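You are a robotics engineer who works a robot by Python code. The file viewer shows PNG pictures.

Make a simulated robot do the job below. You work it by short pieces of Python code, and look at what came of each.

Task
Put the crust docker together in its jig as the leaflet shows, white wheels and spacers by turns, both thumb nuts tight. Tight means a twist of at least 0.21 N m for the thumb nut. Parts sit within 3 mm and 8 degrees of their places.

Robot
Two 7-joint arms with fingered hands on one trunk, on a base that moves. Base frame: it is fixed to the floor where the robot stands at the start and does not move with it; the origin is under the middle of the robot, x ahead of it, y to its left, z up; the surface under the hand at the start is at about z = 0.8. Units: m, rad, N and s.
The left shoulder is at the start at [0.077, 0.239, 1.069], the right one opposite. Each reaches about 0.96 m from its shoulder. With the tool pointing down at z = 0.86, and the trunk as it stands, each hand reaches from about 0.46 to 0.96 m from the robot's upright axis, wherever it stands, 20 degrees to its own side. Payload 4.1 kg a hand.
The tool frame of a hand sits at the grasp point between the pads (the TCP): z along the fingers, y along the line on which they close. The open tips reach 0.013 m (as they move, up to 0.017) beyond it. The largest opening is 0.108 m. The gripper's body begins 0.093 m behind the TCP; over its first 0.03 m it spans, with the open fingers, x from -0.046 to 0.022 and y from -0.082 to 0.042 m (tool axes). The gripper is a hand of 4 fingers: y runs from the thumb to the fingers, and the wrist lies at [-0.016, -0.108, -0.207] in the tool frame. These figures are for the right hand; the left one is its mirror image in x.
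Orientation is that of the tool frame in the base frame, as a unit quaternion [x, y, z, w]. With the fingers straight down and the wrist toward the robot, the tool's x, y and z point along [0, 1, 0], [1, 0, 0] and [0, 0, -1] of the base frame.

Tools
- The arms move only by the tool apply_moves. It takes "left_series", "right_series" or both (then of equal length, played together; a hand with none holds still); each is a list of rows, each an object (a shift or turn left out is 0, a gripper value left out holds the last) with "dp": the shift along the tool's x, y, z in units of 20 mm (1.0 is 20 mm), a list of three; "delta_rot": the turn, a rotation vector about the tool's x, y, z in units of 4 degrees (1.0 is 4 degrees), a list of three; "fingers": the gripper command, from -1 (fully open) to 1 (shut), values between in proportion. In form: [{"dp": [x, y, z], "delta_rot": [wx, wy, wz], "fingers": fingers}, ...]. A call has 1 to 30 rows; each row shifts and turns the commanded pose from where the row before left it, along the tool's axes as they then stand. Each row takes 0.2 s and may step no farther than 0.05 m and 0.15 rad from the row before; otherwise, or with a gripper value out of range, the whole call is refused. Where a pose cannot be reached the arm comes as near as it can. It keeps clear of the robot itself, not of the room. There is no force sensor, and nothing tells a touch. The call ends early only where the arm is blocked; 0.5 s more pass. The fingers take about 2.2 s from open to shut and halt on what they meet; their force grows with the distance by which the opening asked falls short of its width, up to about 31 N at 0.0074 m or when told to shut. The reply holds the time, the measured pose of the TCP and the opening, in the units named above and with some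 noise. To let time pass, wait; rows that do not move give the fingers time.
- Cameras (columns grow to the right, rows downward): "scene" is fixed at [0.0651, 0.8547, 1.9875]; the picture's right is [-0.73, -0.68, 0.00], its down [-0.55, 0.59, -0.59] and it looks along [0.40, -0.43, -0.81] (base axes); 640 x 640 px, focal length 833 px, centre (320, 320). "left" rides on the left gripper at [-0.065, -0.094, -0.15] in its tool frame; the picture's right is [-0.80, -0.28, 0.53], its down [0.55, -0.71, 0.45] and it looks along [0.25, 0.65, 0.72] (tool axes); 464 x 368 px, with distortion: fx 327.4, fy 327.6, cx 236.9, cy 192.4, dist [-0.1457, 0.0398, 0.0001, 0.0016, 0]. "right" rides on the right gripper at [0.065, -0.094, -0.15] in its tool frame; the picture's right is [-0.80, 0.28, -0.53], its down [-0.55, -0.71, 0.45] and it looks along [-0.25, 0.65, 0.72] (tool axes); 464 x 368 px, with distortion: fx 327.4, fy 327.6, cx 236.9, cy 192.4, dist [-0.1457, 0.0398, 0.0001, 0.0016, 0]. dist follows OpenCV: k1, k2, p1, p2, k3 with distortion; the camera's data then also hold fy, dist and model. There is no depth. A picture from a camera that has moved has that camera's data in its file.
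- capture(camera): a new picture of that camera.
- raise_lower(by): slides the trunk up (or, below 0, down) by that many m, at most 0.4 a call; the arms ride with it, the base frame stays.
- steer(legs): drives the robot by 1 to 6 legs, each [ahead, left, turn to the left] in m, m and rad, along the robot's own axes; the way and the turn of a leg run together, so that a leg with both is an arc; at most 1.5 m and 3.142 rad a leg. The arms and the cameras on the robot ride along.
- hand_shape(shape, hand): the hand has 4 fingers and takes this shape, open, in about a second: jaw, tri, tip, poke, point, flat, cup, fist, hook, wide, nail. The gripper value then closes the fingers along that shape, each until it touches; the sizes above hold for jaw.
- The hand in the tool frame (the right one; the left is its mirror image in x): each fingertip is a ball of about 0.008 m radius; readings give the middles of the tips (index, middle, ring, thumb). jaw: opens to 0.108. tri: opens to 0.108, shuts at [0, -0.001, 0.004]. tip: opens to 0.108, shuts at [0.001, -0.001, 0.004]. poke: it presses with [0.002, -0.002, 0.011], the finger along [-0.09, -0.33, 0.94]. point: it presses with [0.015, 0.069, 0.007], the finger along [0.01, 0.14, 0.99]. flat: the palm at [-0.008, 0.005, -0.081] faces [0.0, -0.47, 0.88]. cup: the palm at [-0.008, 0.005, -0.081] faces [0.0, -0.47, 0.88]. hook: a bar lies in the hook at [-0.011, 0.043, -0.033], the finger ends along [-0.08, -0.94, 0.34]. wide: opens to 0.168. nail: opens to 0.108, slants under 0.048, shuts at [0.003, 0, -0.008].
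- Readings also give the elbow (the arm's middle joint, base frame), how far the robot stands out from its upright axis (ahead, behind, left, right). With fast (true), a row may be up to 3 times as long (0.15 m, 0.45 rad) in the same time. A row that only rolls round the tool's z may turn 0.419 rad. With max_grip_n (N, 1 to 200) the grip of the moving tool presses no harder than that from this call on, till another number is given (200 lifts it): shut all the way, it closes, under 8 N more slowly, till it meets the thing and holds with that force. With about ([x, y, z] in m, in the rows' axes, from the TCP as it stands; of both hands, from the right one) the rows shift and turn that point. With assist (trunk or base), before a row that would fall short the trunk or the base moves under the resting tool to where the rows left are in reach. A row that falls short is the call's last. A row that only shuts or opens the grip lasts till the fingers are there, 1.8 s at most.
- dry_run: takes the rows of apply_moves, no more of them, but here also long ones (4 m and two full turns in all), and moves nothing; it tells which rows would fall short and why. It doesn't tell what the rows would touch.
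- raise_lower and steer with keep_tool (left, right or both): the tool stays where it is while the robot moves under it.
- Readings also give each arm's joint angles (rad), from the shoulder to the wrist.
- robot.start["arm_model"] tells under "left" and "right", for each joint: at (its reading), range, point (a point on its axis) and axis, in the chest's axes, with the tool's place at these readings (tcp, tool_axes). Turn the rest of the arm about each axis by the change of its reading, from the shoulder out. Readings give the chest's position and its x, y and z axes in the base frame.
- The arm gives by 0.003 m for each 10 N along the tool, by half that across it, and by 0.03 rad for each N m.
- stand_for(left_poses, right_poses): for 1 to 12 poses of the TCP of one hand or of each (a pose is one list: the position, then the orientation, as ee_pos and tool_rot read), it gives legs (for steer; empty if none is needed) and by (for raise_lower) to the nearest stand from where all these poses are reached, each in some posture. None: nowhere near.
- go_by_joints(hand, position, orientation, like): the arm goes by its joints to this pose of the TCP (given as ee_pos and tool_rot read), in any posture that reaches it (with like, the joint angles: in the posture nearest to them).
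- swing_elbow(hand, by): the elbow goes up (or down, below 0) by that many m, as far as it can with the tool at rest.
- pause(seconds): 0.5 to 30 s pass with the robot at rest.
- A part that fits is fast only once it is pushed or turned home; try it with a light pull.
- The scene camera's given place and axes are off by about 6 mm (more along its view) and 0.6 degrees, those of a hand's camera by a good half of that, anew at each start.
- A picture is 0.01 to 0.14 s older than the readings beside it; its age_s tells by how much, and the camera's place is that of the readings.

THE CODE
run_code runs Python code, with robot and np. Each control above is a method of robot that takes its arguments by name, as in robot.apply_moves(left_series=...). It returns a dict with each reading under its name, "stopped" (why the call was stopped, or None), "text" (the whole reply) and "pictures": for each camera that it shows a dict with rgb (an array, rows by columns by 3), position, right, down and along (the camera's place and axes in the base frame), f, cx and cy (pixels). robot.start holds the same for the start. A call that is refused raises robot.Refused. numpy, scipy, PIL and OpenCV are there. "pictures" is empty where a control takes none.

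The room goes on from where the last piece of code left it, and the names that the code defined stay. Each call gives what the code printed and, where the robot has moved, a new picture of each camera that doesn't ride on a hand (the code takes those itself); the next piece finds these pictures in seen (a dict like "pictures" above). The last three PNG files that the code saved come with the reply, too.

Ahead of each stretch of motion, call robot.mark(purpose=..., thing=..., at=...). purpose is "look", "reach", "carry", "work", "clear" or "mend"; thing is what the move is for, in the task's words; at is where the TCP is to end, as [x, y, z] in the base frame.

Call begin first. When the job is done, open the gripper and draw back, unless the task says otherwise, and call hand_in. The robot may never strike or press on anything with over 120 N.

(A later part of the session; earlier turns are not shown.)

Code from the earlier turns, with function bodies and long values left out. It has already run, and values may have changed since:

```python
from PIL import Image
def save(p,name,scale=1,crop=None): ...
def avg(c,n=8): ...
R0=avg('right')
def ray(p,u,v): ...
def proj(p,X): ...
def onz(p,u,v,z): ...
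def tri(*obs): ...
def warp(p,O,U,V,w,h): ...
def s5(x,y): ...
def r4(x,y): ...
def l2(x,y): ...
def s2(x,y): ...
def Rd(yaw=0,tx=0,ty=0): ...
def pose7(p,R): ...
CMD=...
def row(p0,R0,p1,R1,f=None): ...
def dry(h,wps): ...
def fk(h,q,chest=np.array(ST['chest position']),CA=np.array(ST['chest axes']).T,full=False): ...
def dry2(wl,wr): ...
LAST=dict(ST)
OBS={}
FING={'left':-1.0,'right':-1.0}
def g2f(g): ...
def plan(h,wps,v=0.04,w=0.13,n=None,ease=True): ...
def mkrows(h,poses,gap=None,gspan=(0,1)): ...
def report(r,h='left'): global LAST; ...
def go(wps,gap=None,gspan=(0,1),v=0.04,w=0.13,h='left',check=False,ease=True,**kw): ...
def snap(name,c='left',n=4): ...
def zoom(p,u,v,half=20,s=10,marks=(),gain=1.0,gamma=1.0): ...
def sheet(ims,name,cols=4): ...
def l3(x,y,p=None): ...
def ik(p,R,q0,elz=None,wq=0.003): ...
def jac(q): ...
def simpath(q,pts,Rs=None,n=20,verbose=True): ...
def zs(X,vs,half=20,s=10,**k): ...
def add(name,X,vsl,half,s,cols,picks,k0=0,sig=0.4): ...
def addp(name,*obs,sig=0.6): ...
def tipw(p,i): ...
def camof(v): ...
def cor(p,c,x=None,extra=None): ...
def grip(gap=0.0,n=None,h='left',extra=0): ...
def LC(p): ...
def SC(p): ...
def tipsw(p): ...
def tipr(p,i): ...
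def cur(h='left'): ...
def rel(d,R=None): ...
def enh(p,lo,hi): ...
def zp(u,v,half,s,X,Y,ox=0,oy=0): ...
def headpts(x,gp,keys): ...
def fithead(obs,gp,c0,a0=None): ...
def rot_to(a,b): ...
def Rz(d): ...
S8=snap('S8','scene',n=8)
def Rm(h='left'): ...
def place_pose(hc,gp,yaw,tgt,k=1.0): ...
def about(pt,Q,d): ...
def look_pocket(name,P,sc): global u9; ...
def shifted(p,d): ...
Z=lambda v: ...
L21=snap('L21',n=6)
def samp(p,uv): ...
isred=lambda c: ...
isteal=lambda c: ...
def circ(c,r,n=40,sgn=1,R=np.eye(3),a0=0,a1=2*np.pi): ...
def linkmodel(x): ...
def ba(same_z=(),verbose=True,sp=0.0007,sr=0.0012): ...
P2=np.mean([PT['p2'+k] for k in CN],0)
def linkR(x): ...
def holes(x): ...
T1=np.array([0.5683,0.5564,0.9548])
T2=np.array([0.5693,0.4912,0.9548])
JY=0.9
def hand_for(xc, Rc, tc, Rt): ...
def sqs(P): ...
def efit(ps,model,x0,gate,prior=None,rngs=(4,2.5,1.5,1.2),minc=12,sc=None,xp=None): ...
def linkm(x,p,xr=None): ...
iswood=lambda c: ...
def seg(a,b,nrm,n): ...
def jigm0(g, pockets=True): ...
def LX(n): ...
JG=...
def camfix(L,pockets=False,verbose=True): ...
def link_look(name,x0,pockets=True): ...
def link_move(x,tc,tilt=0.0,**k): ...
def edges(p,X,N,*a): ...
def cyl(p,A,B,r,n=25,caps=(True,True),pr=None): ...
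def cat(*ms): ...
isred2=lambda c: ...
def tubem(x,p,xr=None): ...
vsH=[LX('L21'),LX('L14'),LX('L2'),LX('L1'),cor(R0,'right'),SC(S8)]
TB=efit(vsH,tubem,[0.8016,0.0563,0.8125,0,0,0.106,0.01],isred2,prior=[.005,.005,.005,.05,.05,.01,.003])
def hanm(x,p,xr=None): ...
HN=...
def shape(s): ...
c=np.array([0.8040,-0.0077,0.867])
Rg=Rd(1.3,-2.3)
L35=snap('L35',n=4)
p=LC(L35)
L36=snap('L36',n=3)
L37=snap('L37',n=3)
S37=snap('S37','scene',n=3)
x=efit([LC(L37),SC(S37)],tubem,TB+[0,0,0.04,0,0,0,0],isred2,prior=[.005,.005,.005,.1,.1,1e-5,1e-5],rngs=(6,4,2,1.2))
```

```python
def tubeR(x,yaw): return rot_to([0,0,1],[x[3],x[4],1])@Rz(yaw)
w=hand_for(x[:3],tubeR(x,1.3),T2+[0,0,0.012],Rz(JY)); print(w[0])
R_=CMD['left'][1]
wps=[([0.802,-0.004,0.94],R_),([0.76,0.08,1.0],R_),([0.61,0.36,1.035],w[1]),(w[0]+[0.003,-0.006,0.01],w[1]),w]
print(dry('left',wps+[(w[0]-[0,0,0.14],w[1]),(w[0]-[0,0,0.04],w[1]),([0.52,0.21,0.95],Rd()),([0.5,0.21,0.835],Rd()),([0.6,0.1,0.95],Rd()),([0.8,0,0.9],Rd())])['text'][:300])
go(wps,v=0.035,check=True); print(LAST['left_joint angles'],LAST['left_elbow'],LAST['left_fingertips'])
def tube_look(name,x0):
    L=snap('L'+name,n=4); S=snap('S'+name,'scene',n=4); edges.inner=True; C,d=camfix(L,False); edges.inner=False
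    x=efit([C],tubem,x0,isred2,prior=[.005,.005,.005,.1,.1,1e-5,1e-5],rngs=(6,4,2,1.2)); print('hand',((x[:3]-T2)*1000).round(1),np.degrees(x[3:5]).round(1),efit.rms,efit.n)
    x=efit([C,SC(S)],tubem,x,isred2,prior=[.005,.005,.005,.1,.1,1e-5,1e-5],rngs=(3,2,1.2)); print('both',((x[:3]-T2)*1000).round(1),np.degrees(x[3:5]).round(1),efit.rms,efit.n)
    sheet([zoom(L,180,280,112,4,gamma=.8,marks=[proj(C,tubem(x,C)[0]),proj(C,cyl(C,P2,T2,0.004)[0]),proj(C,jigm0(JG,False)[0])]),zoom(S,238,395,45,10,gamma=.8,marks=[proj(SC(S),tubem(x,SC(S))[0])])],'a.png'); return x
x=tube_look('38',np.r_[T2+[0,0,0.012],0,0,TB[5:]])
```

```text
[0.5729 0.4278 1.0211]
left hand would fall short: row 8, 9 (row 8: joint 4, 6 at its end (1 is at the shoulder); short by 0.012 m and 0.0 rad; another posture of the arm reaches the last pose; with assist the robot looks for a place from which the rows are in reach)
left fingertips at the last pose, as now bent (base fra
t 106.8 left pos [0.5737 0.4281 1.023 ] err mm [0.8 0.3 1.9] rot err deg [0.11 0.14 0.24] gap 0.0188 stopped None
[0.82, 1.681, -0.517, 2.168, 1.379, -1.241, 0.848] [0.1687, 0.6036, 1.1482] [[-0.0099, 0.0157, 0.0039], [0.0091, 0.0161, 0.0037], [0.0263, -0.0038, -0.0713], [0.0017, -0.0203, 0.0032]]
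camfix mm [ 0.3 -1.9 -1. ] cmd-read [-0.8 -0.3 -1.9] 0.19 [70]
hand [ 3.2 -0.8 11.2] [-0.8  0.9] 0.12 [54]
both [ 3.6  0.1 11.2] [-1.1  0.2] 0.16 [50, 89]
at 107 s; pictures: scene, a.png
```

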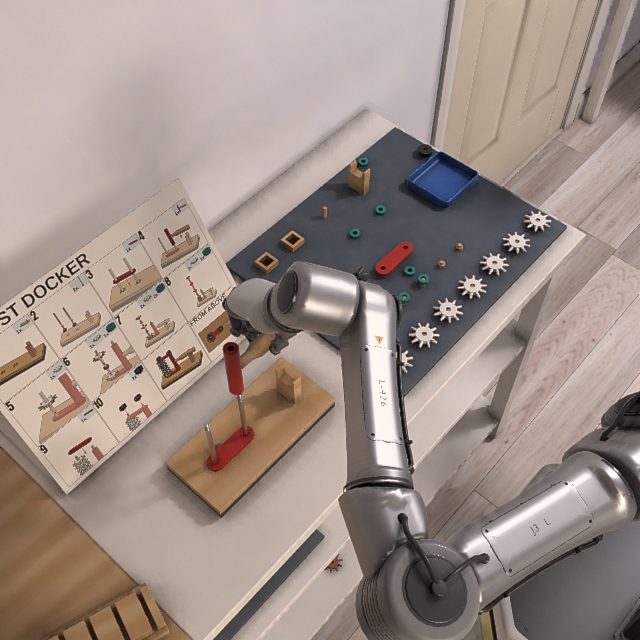

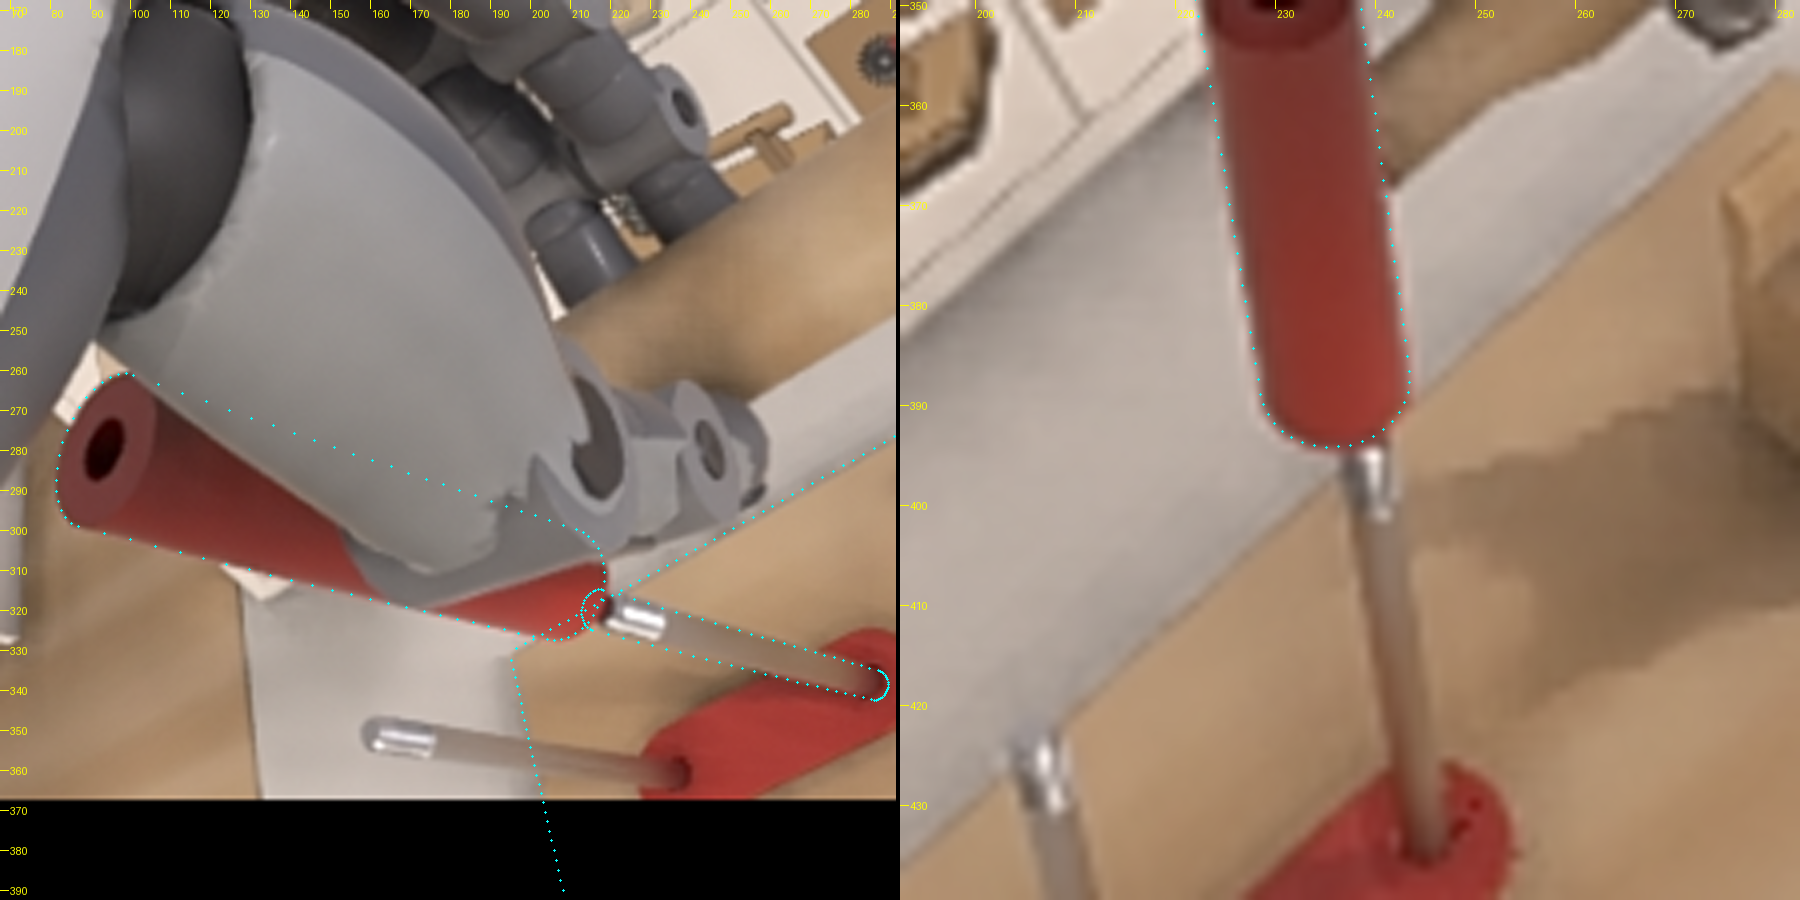

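```python
go([about(x[:3],rot_to([x[3],x[4],1],[0,0,1]),T2+[0,0,0.0025]-x[:3])],v=0.005)
x=tube_look('39',np.r_[T2+[0,0,0.0025],0,0,TB[5:]])
```

```text
t 107.9 left pos [0.571  0.4267 1.0129] err mm [ 0.6 -0.8  0.8] rot err deg [-0.02 -0.1   0.16] gap 0.0188 stopped None
camfix mm [ 1.3 -2.2 -0.4] cmd-read [-0.6  0.8 -0.8] 0.14 [57]
hand [-0.5 -3.5  3. ] [0.  0.8] 0.1 [56]
both [ 0.5 -1.5  2.2] [-0.2  0.2] 0.24 [50, 88]
at 108 s; pictures: scene, a.png
```

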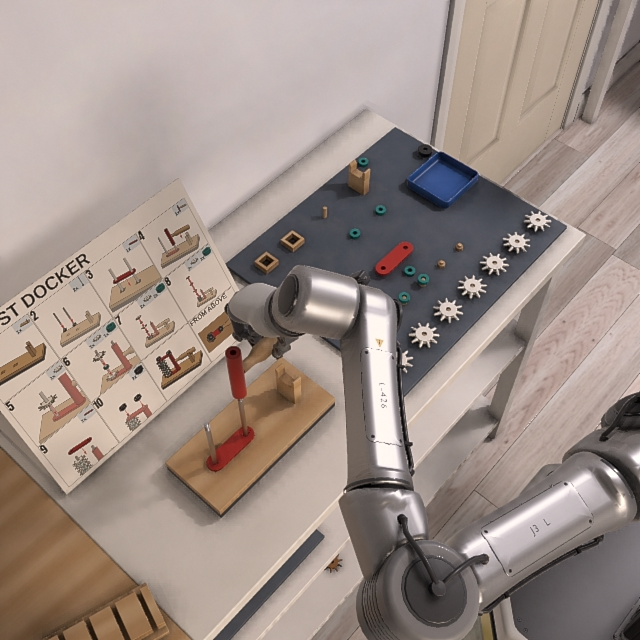

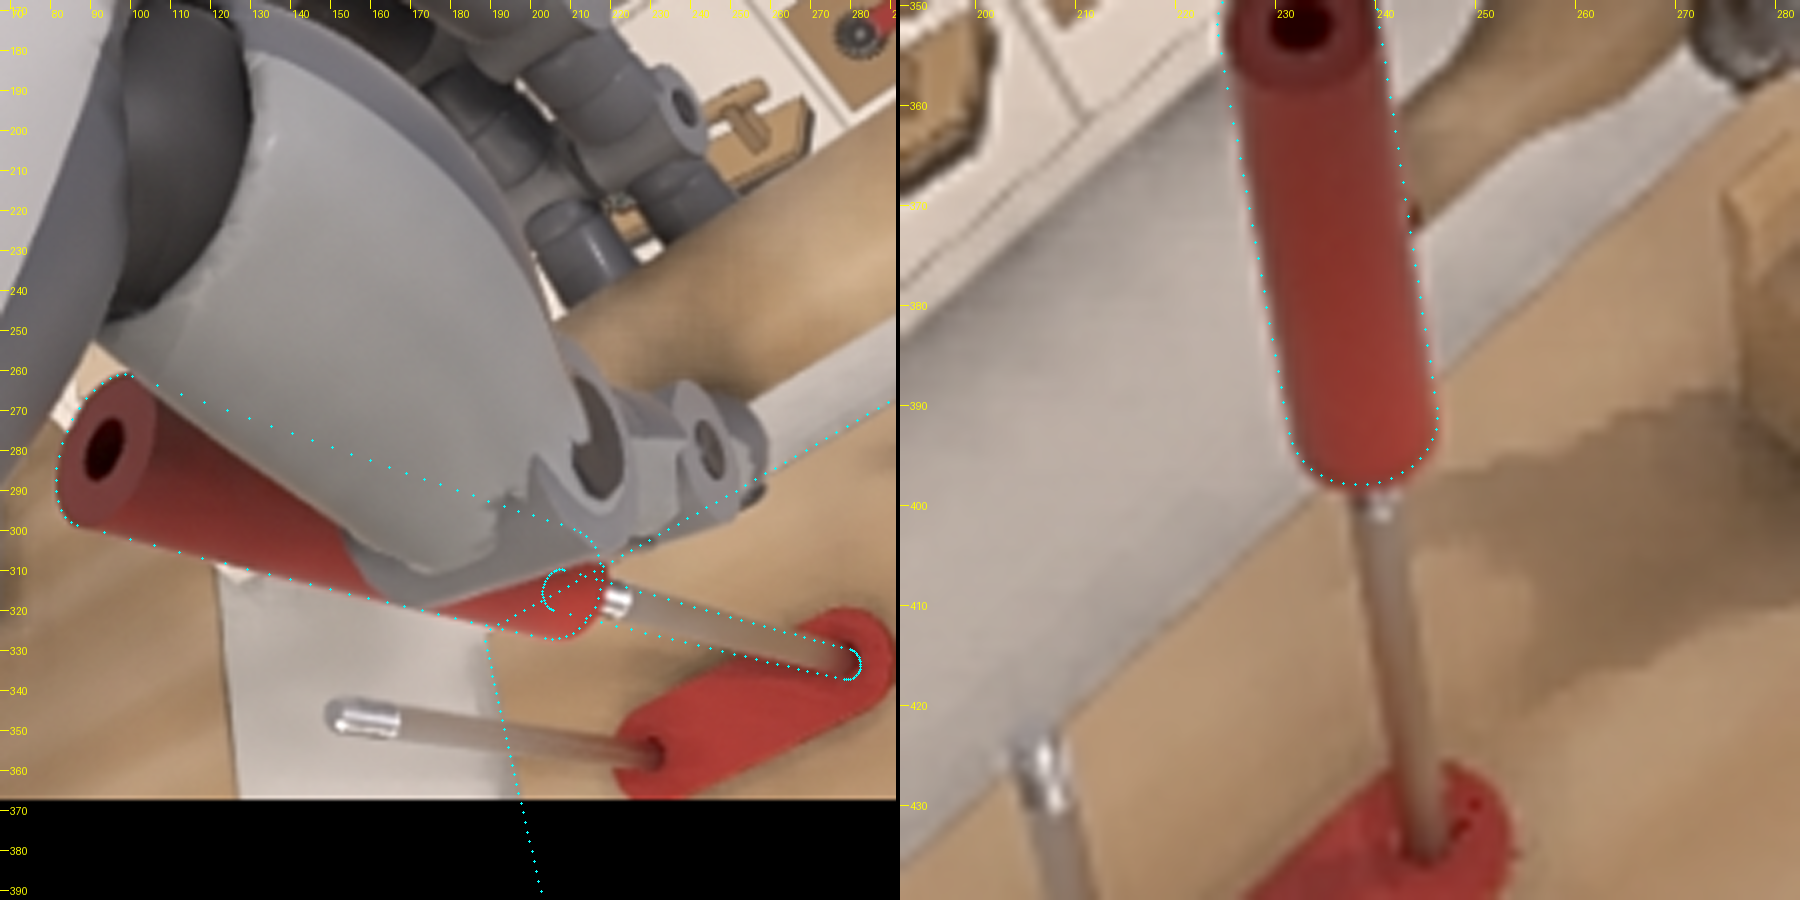

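```python
anyc=lambda c:np.ones(c.shape[:-1],bool)
def lateral(p,X):
    v=np.array(X)-p['position']; v[2]=0; v/=np.linalg.norm(v); return np.array([-v[1],v[0],0])
def rodfit(p,T,P,z0,z1,minc=5,r=0.004):
    # sideways place of a bolt (as seen from p) between heights z0..z1, extrapolated to its tip
    e=lateral(p,T); at=lambda z,x:P+(T-P)*(z-P[2])/(T[2]-P[2])+e*(x[0]+x[1]*(z-T[2]))
    edges.inner=True
    x=efit([p],lambda x,p,r_=None:cyl(p,at(z0,x),at(z1,x),x[2],n=40,caps=(False,False)),[0,0,r],anyc,prior=[.005,.01,.0005],minc=minc,rngs=(2.5,1.5,1.2))
    return e,x
for nm,p in (('hand',LC(OBS['L39'])),('scene',SC(OBS['S39']))):
    e,xr=rodfit(p,T2,P2,0.85,0.935); print(nm,'rod',e,xr,efit.rms,efit.n)
    edges.inner=False
    xt=efit([p],tubem,np.r_[T2+[0,0,0.0025],0,0,TB[5:]],isred2,prior=[.003,.003,.003,.03,.03,1e-5,1e-5]); print('  tube',(xt[:3]-T2)*1000,'lateral mm',((xt[:3]-T2)@e-xr[0])*1000,efit.rms)
p=LC(OBS['L39'])
sheet([zoom(OBS['L39'],160,347,20,20,marks=[proj(p,T1)]),zoom(OBS['L39'],225,318,20,20,marks=[proj(p,T2),proj(p,cyl(p,P2,T2,0.004,n=80)[0])])],'a.png')
```

```text
hand rod [-0.8054  0.5927  0.    ] [ 0.0013 -0.0008  0.004 ] 0.1 [78]
  tube [-1.7902 -1.2486  3.3734] lateral mm -0.611118241923889 0.1
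scene rod [0.5869 0.8097 0.    ] [-0.0003 -0.0022  0.0038] 0.12 [78]
  tube [-0.3556 -0.7183  2.0727] lateral mm -0.45997247698121324 0.11
at 108 s; pictures: a.png
```

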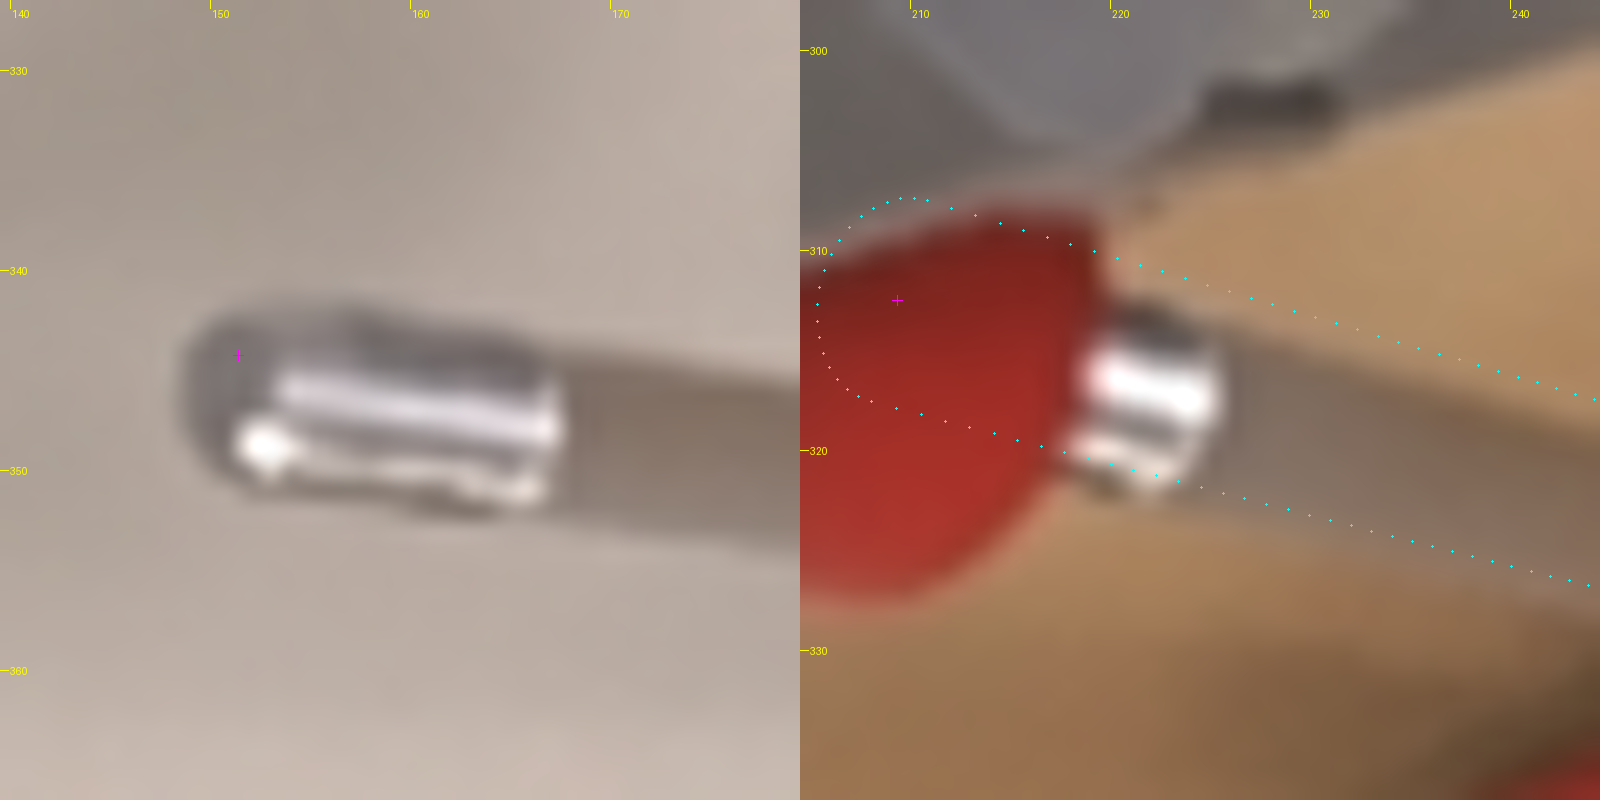

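```python
go([rel([-0.0002,0.0007,-0.001]),rel([-0.0002,0.0007,-0.016])],v=0.004)
L40=snap('L40',n=3); S40=snap('S40','scene',n=3); edges.inner=False
x=efit([LC(L40),SC(S40)],tubem,np.r_[T2+[0,0,-0.0135],0,0,TB[5:]],isred2,prior=[.005,.005,.005,.1,.1,1e-5,1e-5],rngs=(6,4,2,1.2)); print(((x[:3]-T2)*1000).round(1),np.degrees(x[3:5]).round(1),efit.rms,efit.n)
sheet([zoom(L40,180,280,112,4,gamma=.8,marks=[proj(LC(L40),tubem(x,LC(L40))[0])]),zoom(S40,238,395,45,10,gamma=.8,marks=[proj(SC(S40),tubem(x,SC(S40))[0])])],'a.png')
```

```text
t 109.6 left pos [0.5707 0.4267 0.9977] err mm [ 0.5 -1.5  1.6] rot err deg [-0.02 -0.1   0.16] gap 0.0188 stopped None
[ -0.6  -0.7 -12.1] [-0.5  0.4] 0.22 [55, 90]
at 110 s; pictures: scene, a.png
```

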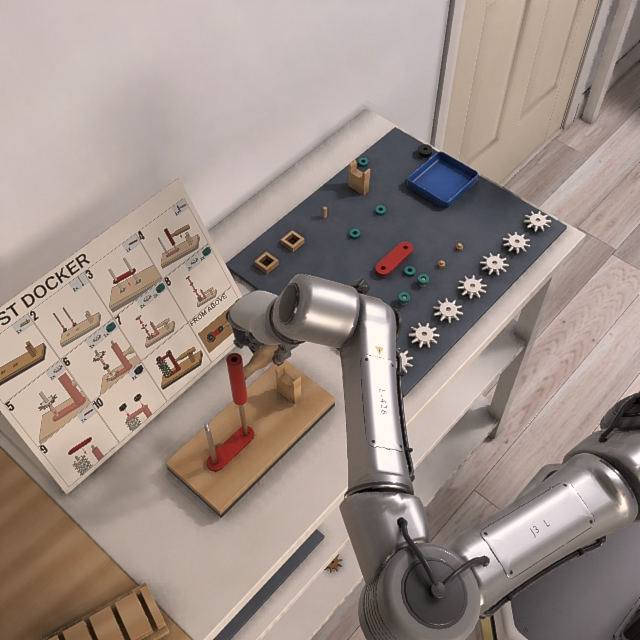

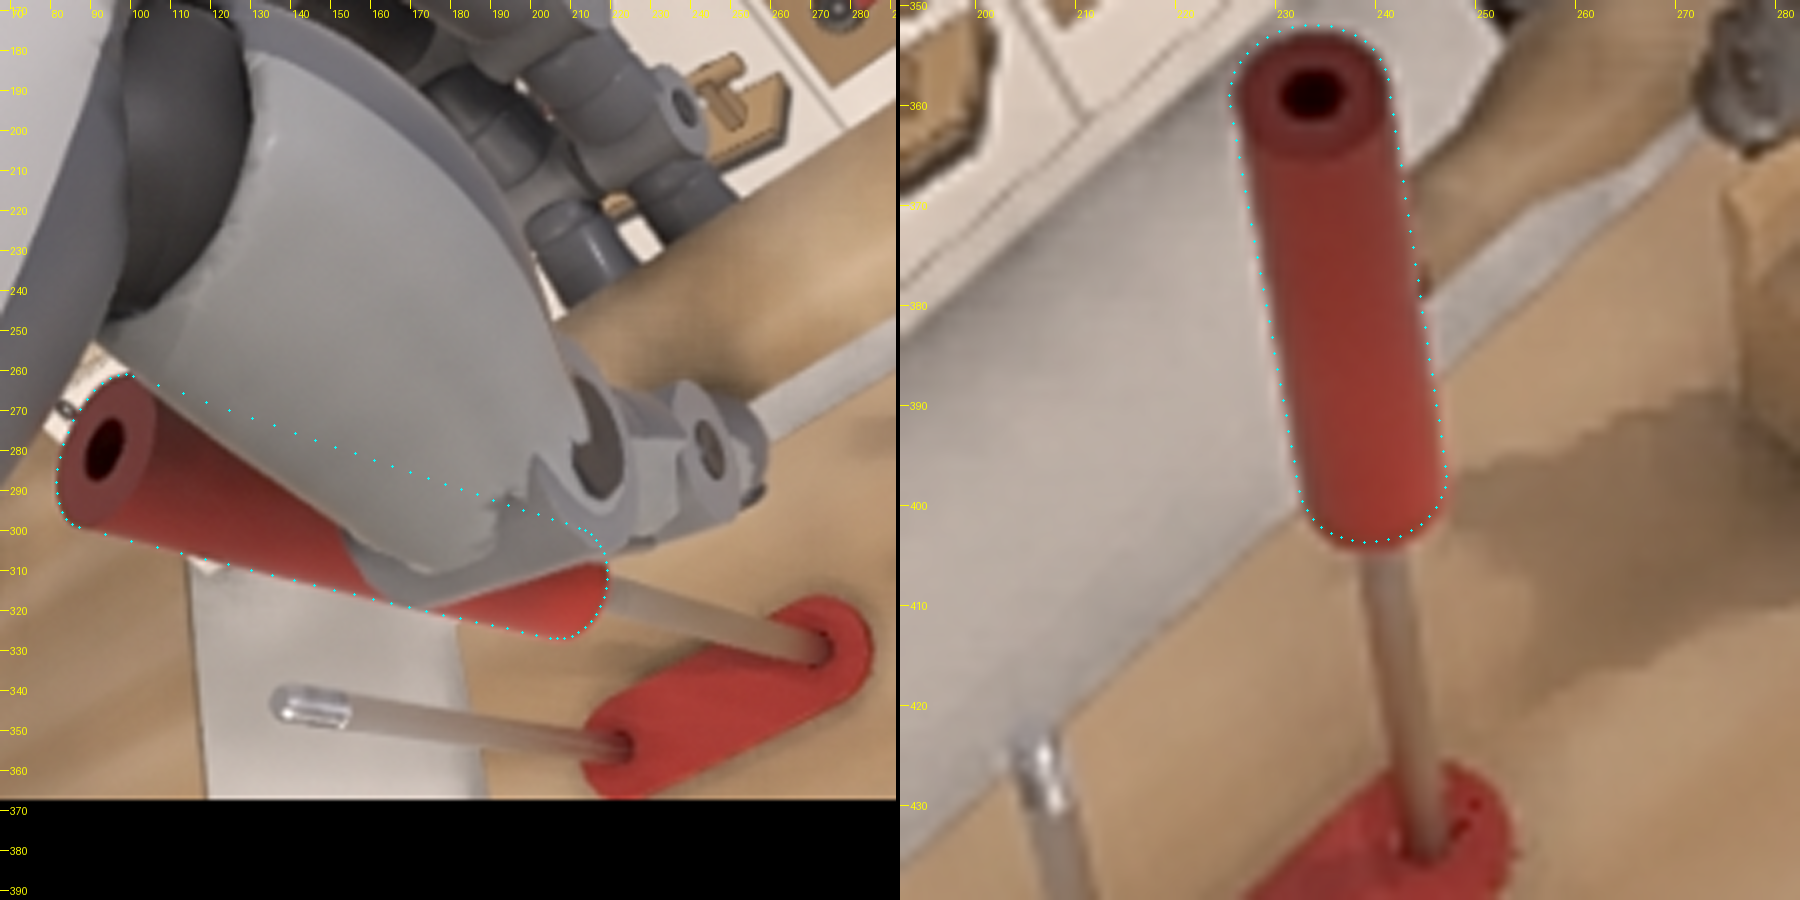

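```python
go([rel([0,0.0004,-0.05]),rel([0,0.0004,-0.1105])],v=0.014,check=True)
L41=snap('L41',n=3); S41=snap('S41','scene',n=3); edges.inner=False; print(LAST['left_joint angles'],LAST['left_elbow'])
save(L41,'l.png',3); sheet([zoom(S41,250,415,60,8,gamma=.8)],'a.png')
```

```text
t 111.9 left pos [0.571  0.4287 0.8868] err mm [0.8 0.1 1.2] rot err deg [-0.02 -0.1   0.16] gap 0.0196 stopped None
[0.585, 1.634, -0.654, 2.229, 1.058, -1.023, 0.986] [0.1631, 0.6112, 1.1098]
at 112 s; pictures: scene, l.png, a.png
```

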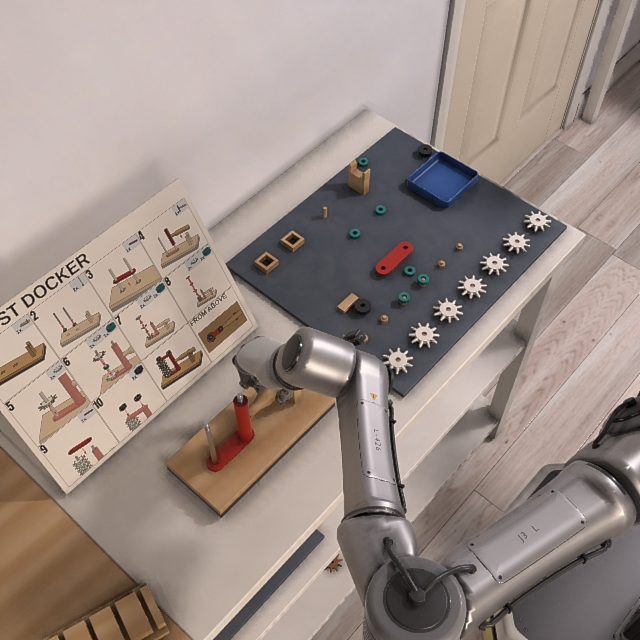

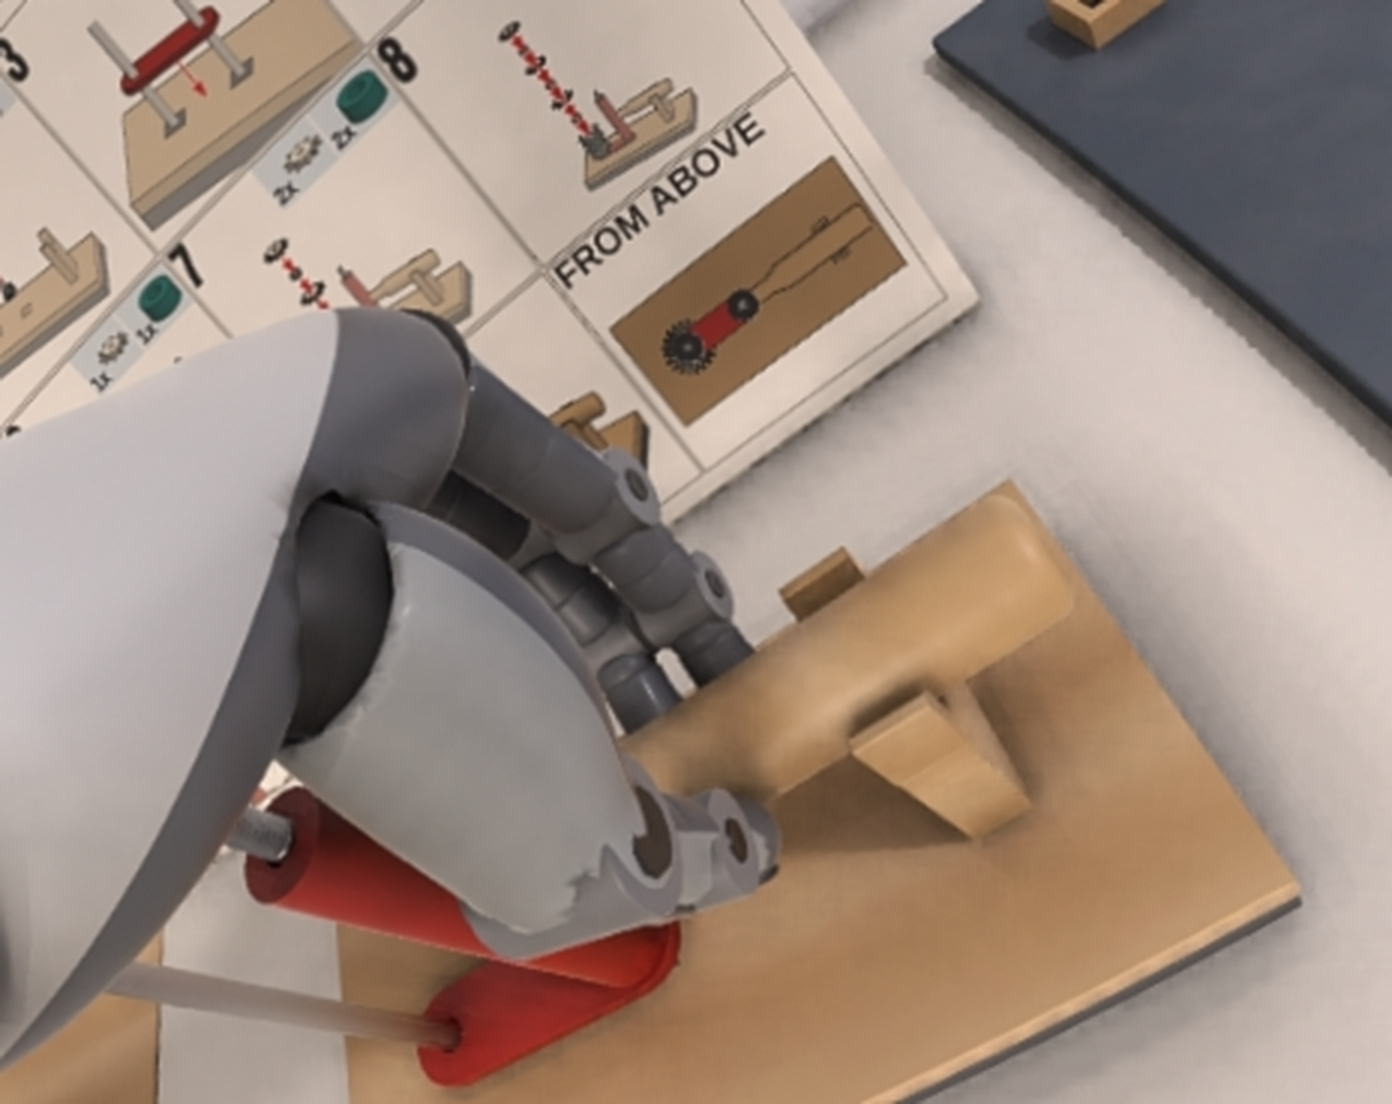

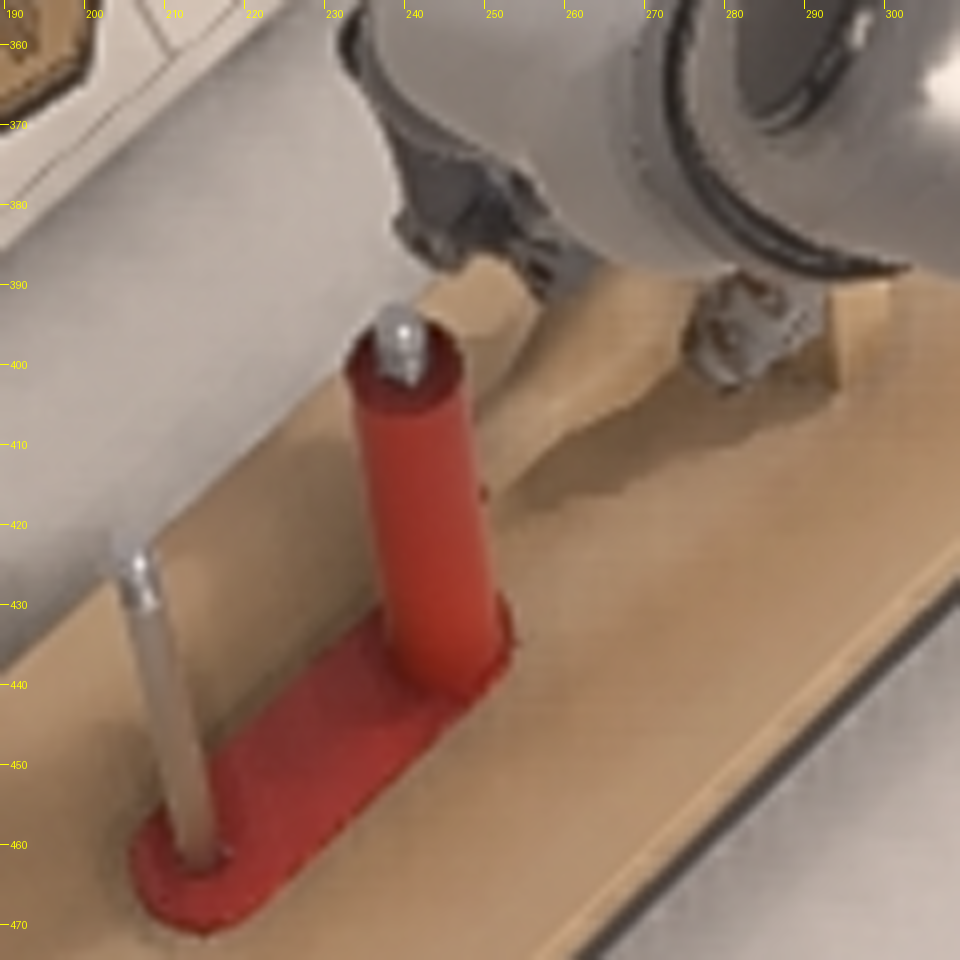

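```python
robot.mark(purpose='clear',thing='handle',at=[0.565,0.41,0.97])
grip(0.046,30)
go([rel([0,0,0.03]),([0.567,0.415,0.965],Rd(-5))],v=0.035)
L42=snap('L42',n=6); S42=snap('S42','scene',n=8); save(L42,'l.png',3)
# leaflet plane
cBR=tri((LX('L8'),1243/3,106/3),(LX('L13'),1196/3,174/3),(LX('L20'),1127/3,361/3),(LC(L41),981/3,304/3),(SC(S8),257.5,327)); print(cBR)
cTR=tri((LX('L1'),467/3,260/3),(SC(S8),178.5,178.5),(LX('L0'),280,-8)); print(cTR)
cBL=tri((LX('L20'),412/3,927/3),(SC(S8),66,492)); print(cBL)
U=cBR[0]-cBL[0]; U[2]=0; V=cBR[0]-cTR[0]; O=cTR[0]-U
ims=[Image.fromarray(warp(p,O+U*0.74+V*0.72,U*0.24,V*0.2,800,500)) for p in (LX('L8'),LX('L13'),LX('L20'),LC(L41),LC(OBS['L34']),LC(OBS['L17']))]
sheet(ims,'a.png',2)
ims=[Image.fromarray(warp(p,O+U*0.02+V*0.38,U*0.5,V*0.3,900,400)) for p in (LX('L8'),SC(S8))]+[Image.fromarray(warp(p,O+U*0.26+V*0.67,U*0.5,V*0.3,900,400)) for p in (LX('L8'),LC(OBS['L17']),LC(OBS['L19']),LC(OBS['L11']))]
sheet(ims,'b.png',2)
```

```text
t 113.4 left pos [0.5708 0.4274 0.8875] err mm [ 0.6 -1.2  1.9] rot err deg [ 0.06 -0.01  0.08] gap 0.0455 stopped None
  tips [[-0.0092, 0.0294, 0.0045], [0.0093, 0.0315, 0.0037], [0.0272, -0.0081, -0.0612], [0.0031, -0.0321, 0.0033]]
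t 114.6 left pos [0.5667 0.4137 0.9654] err mm [-0.3 -1.3  0.4] rot err deg [ 0.17  0.15 -0.03] gap 0.0454 stopped None
(array([0.7164, 0.3207, 0.8033]), [0.0012, 0.0006, 0.0014, 0.0006, 0.0009])
(array([0.8651, 0.3241, 1.0667]), [0.0015, 0.0007, 0.0021])
(array([0.7086, 0.7398, 0.8038]), [0.0022, 0.0022])
at 115 s; pictures: scene, l.png, a.png, b.png
```

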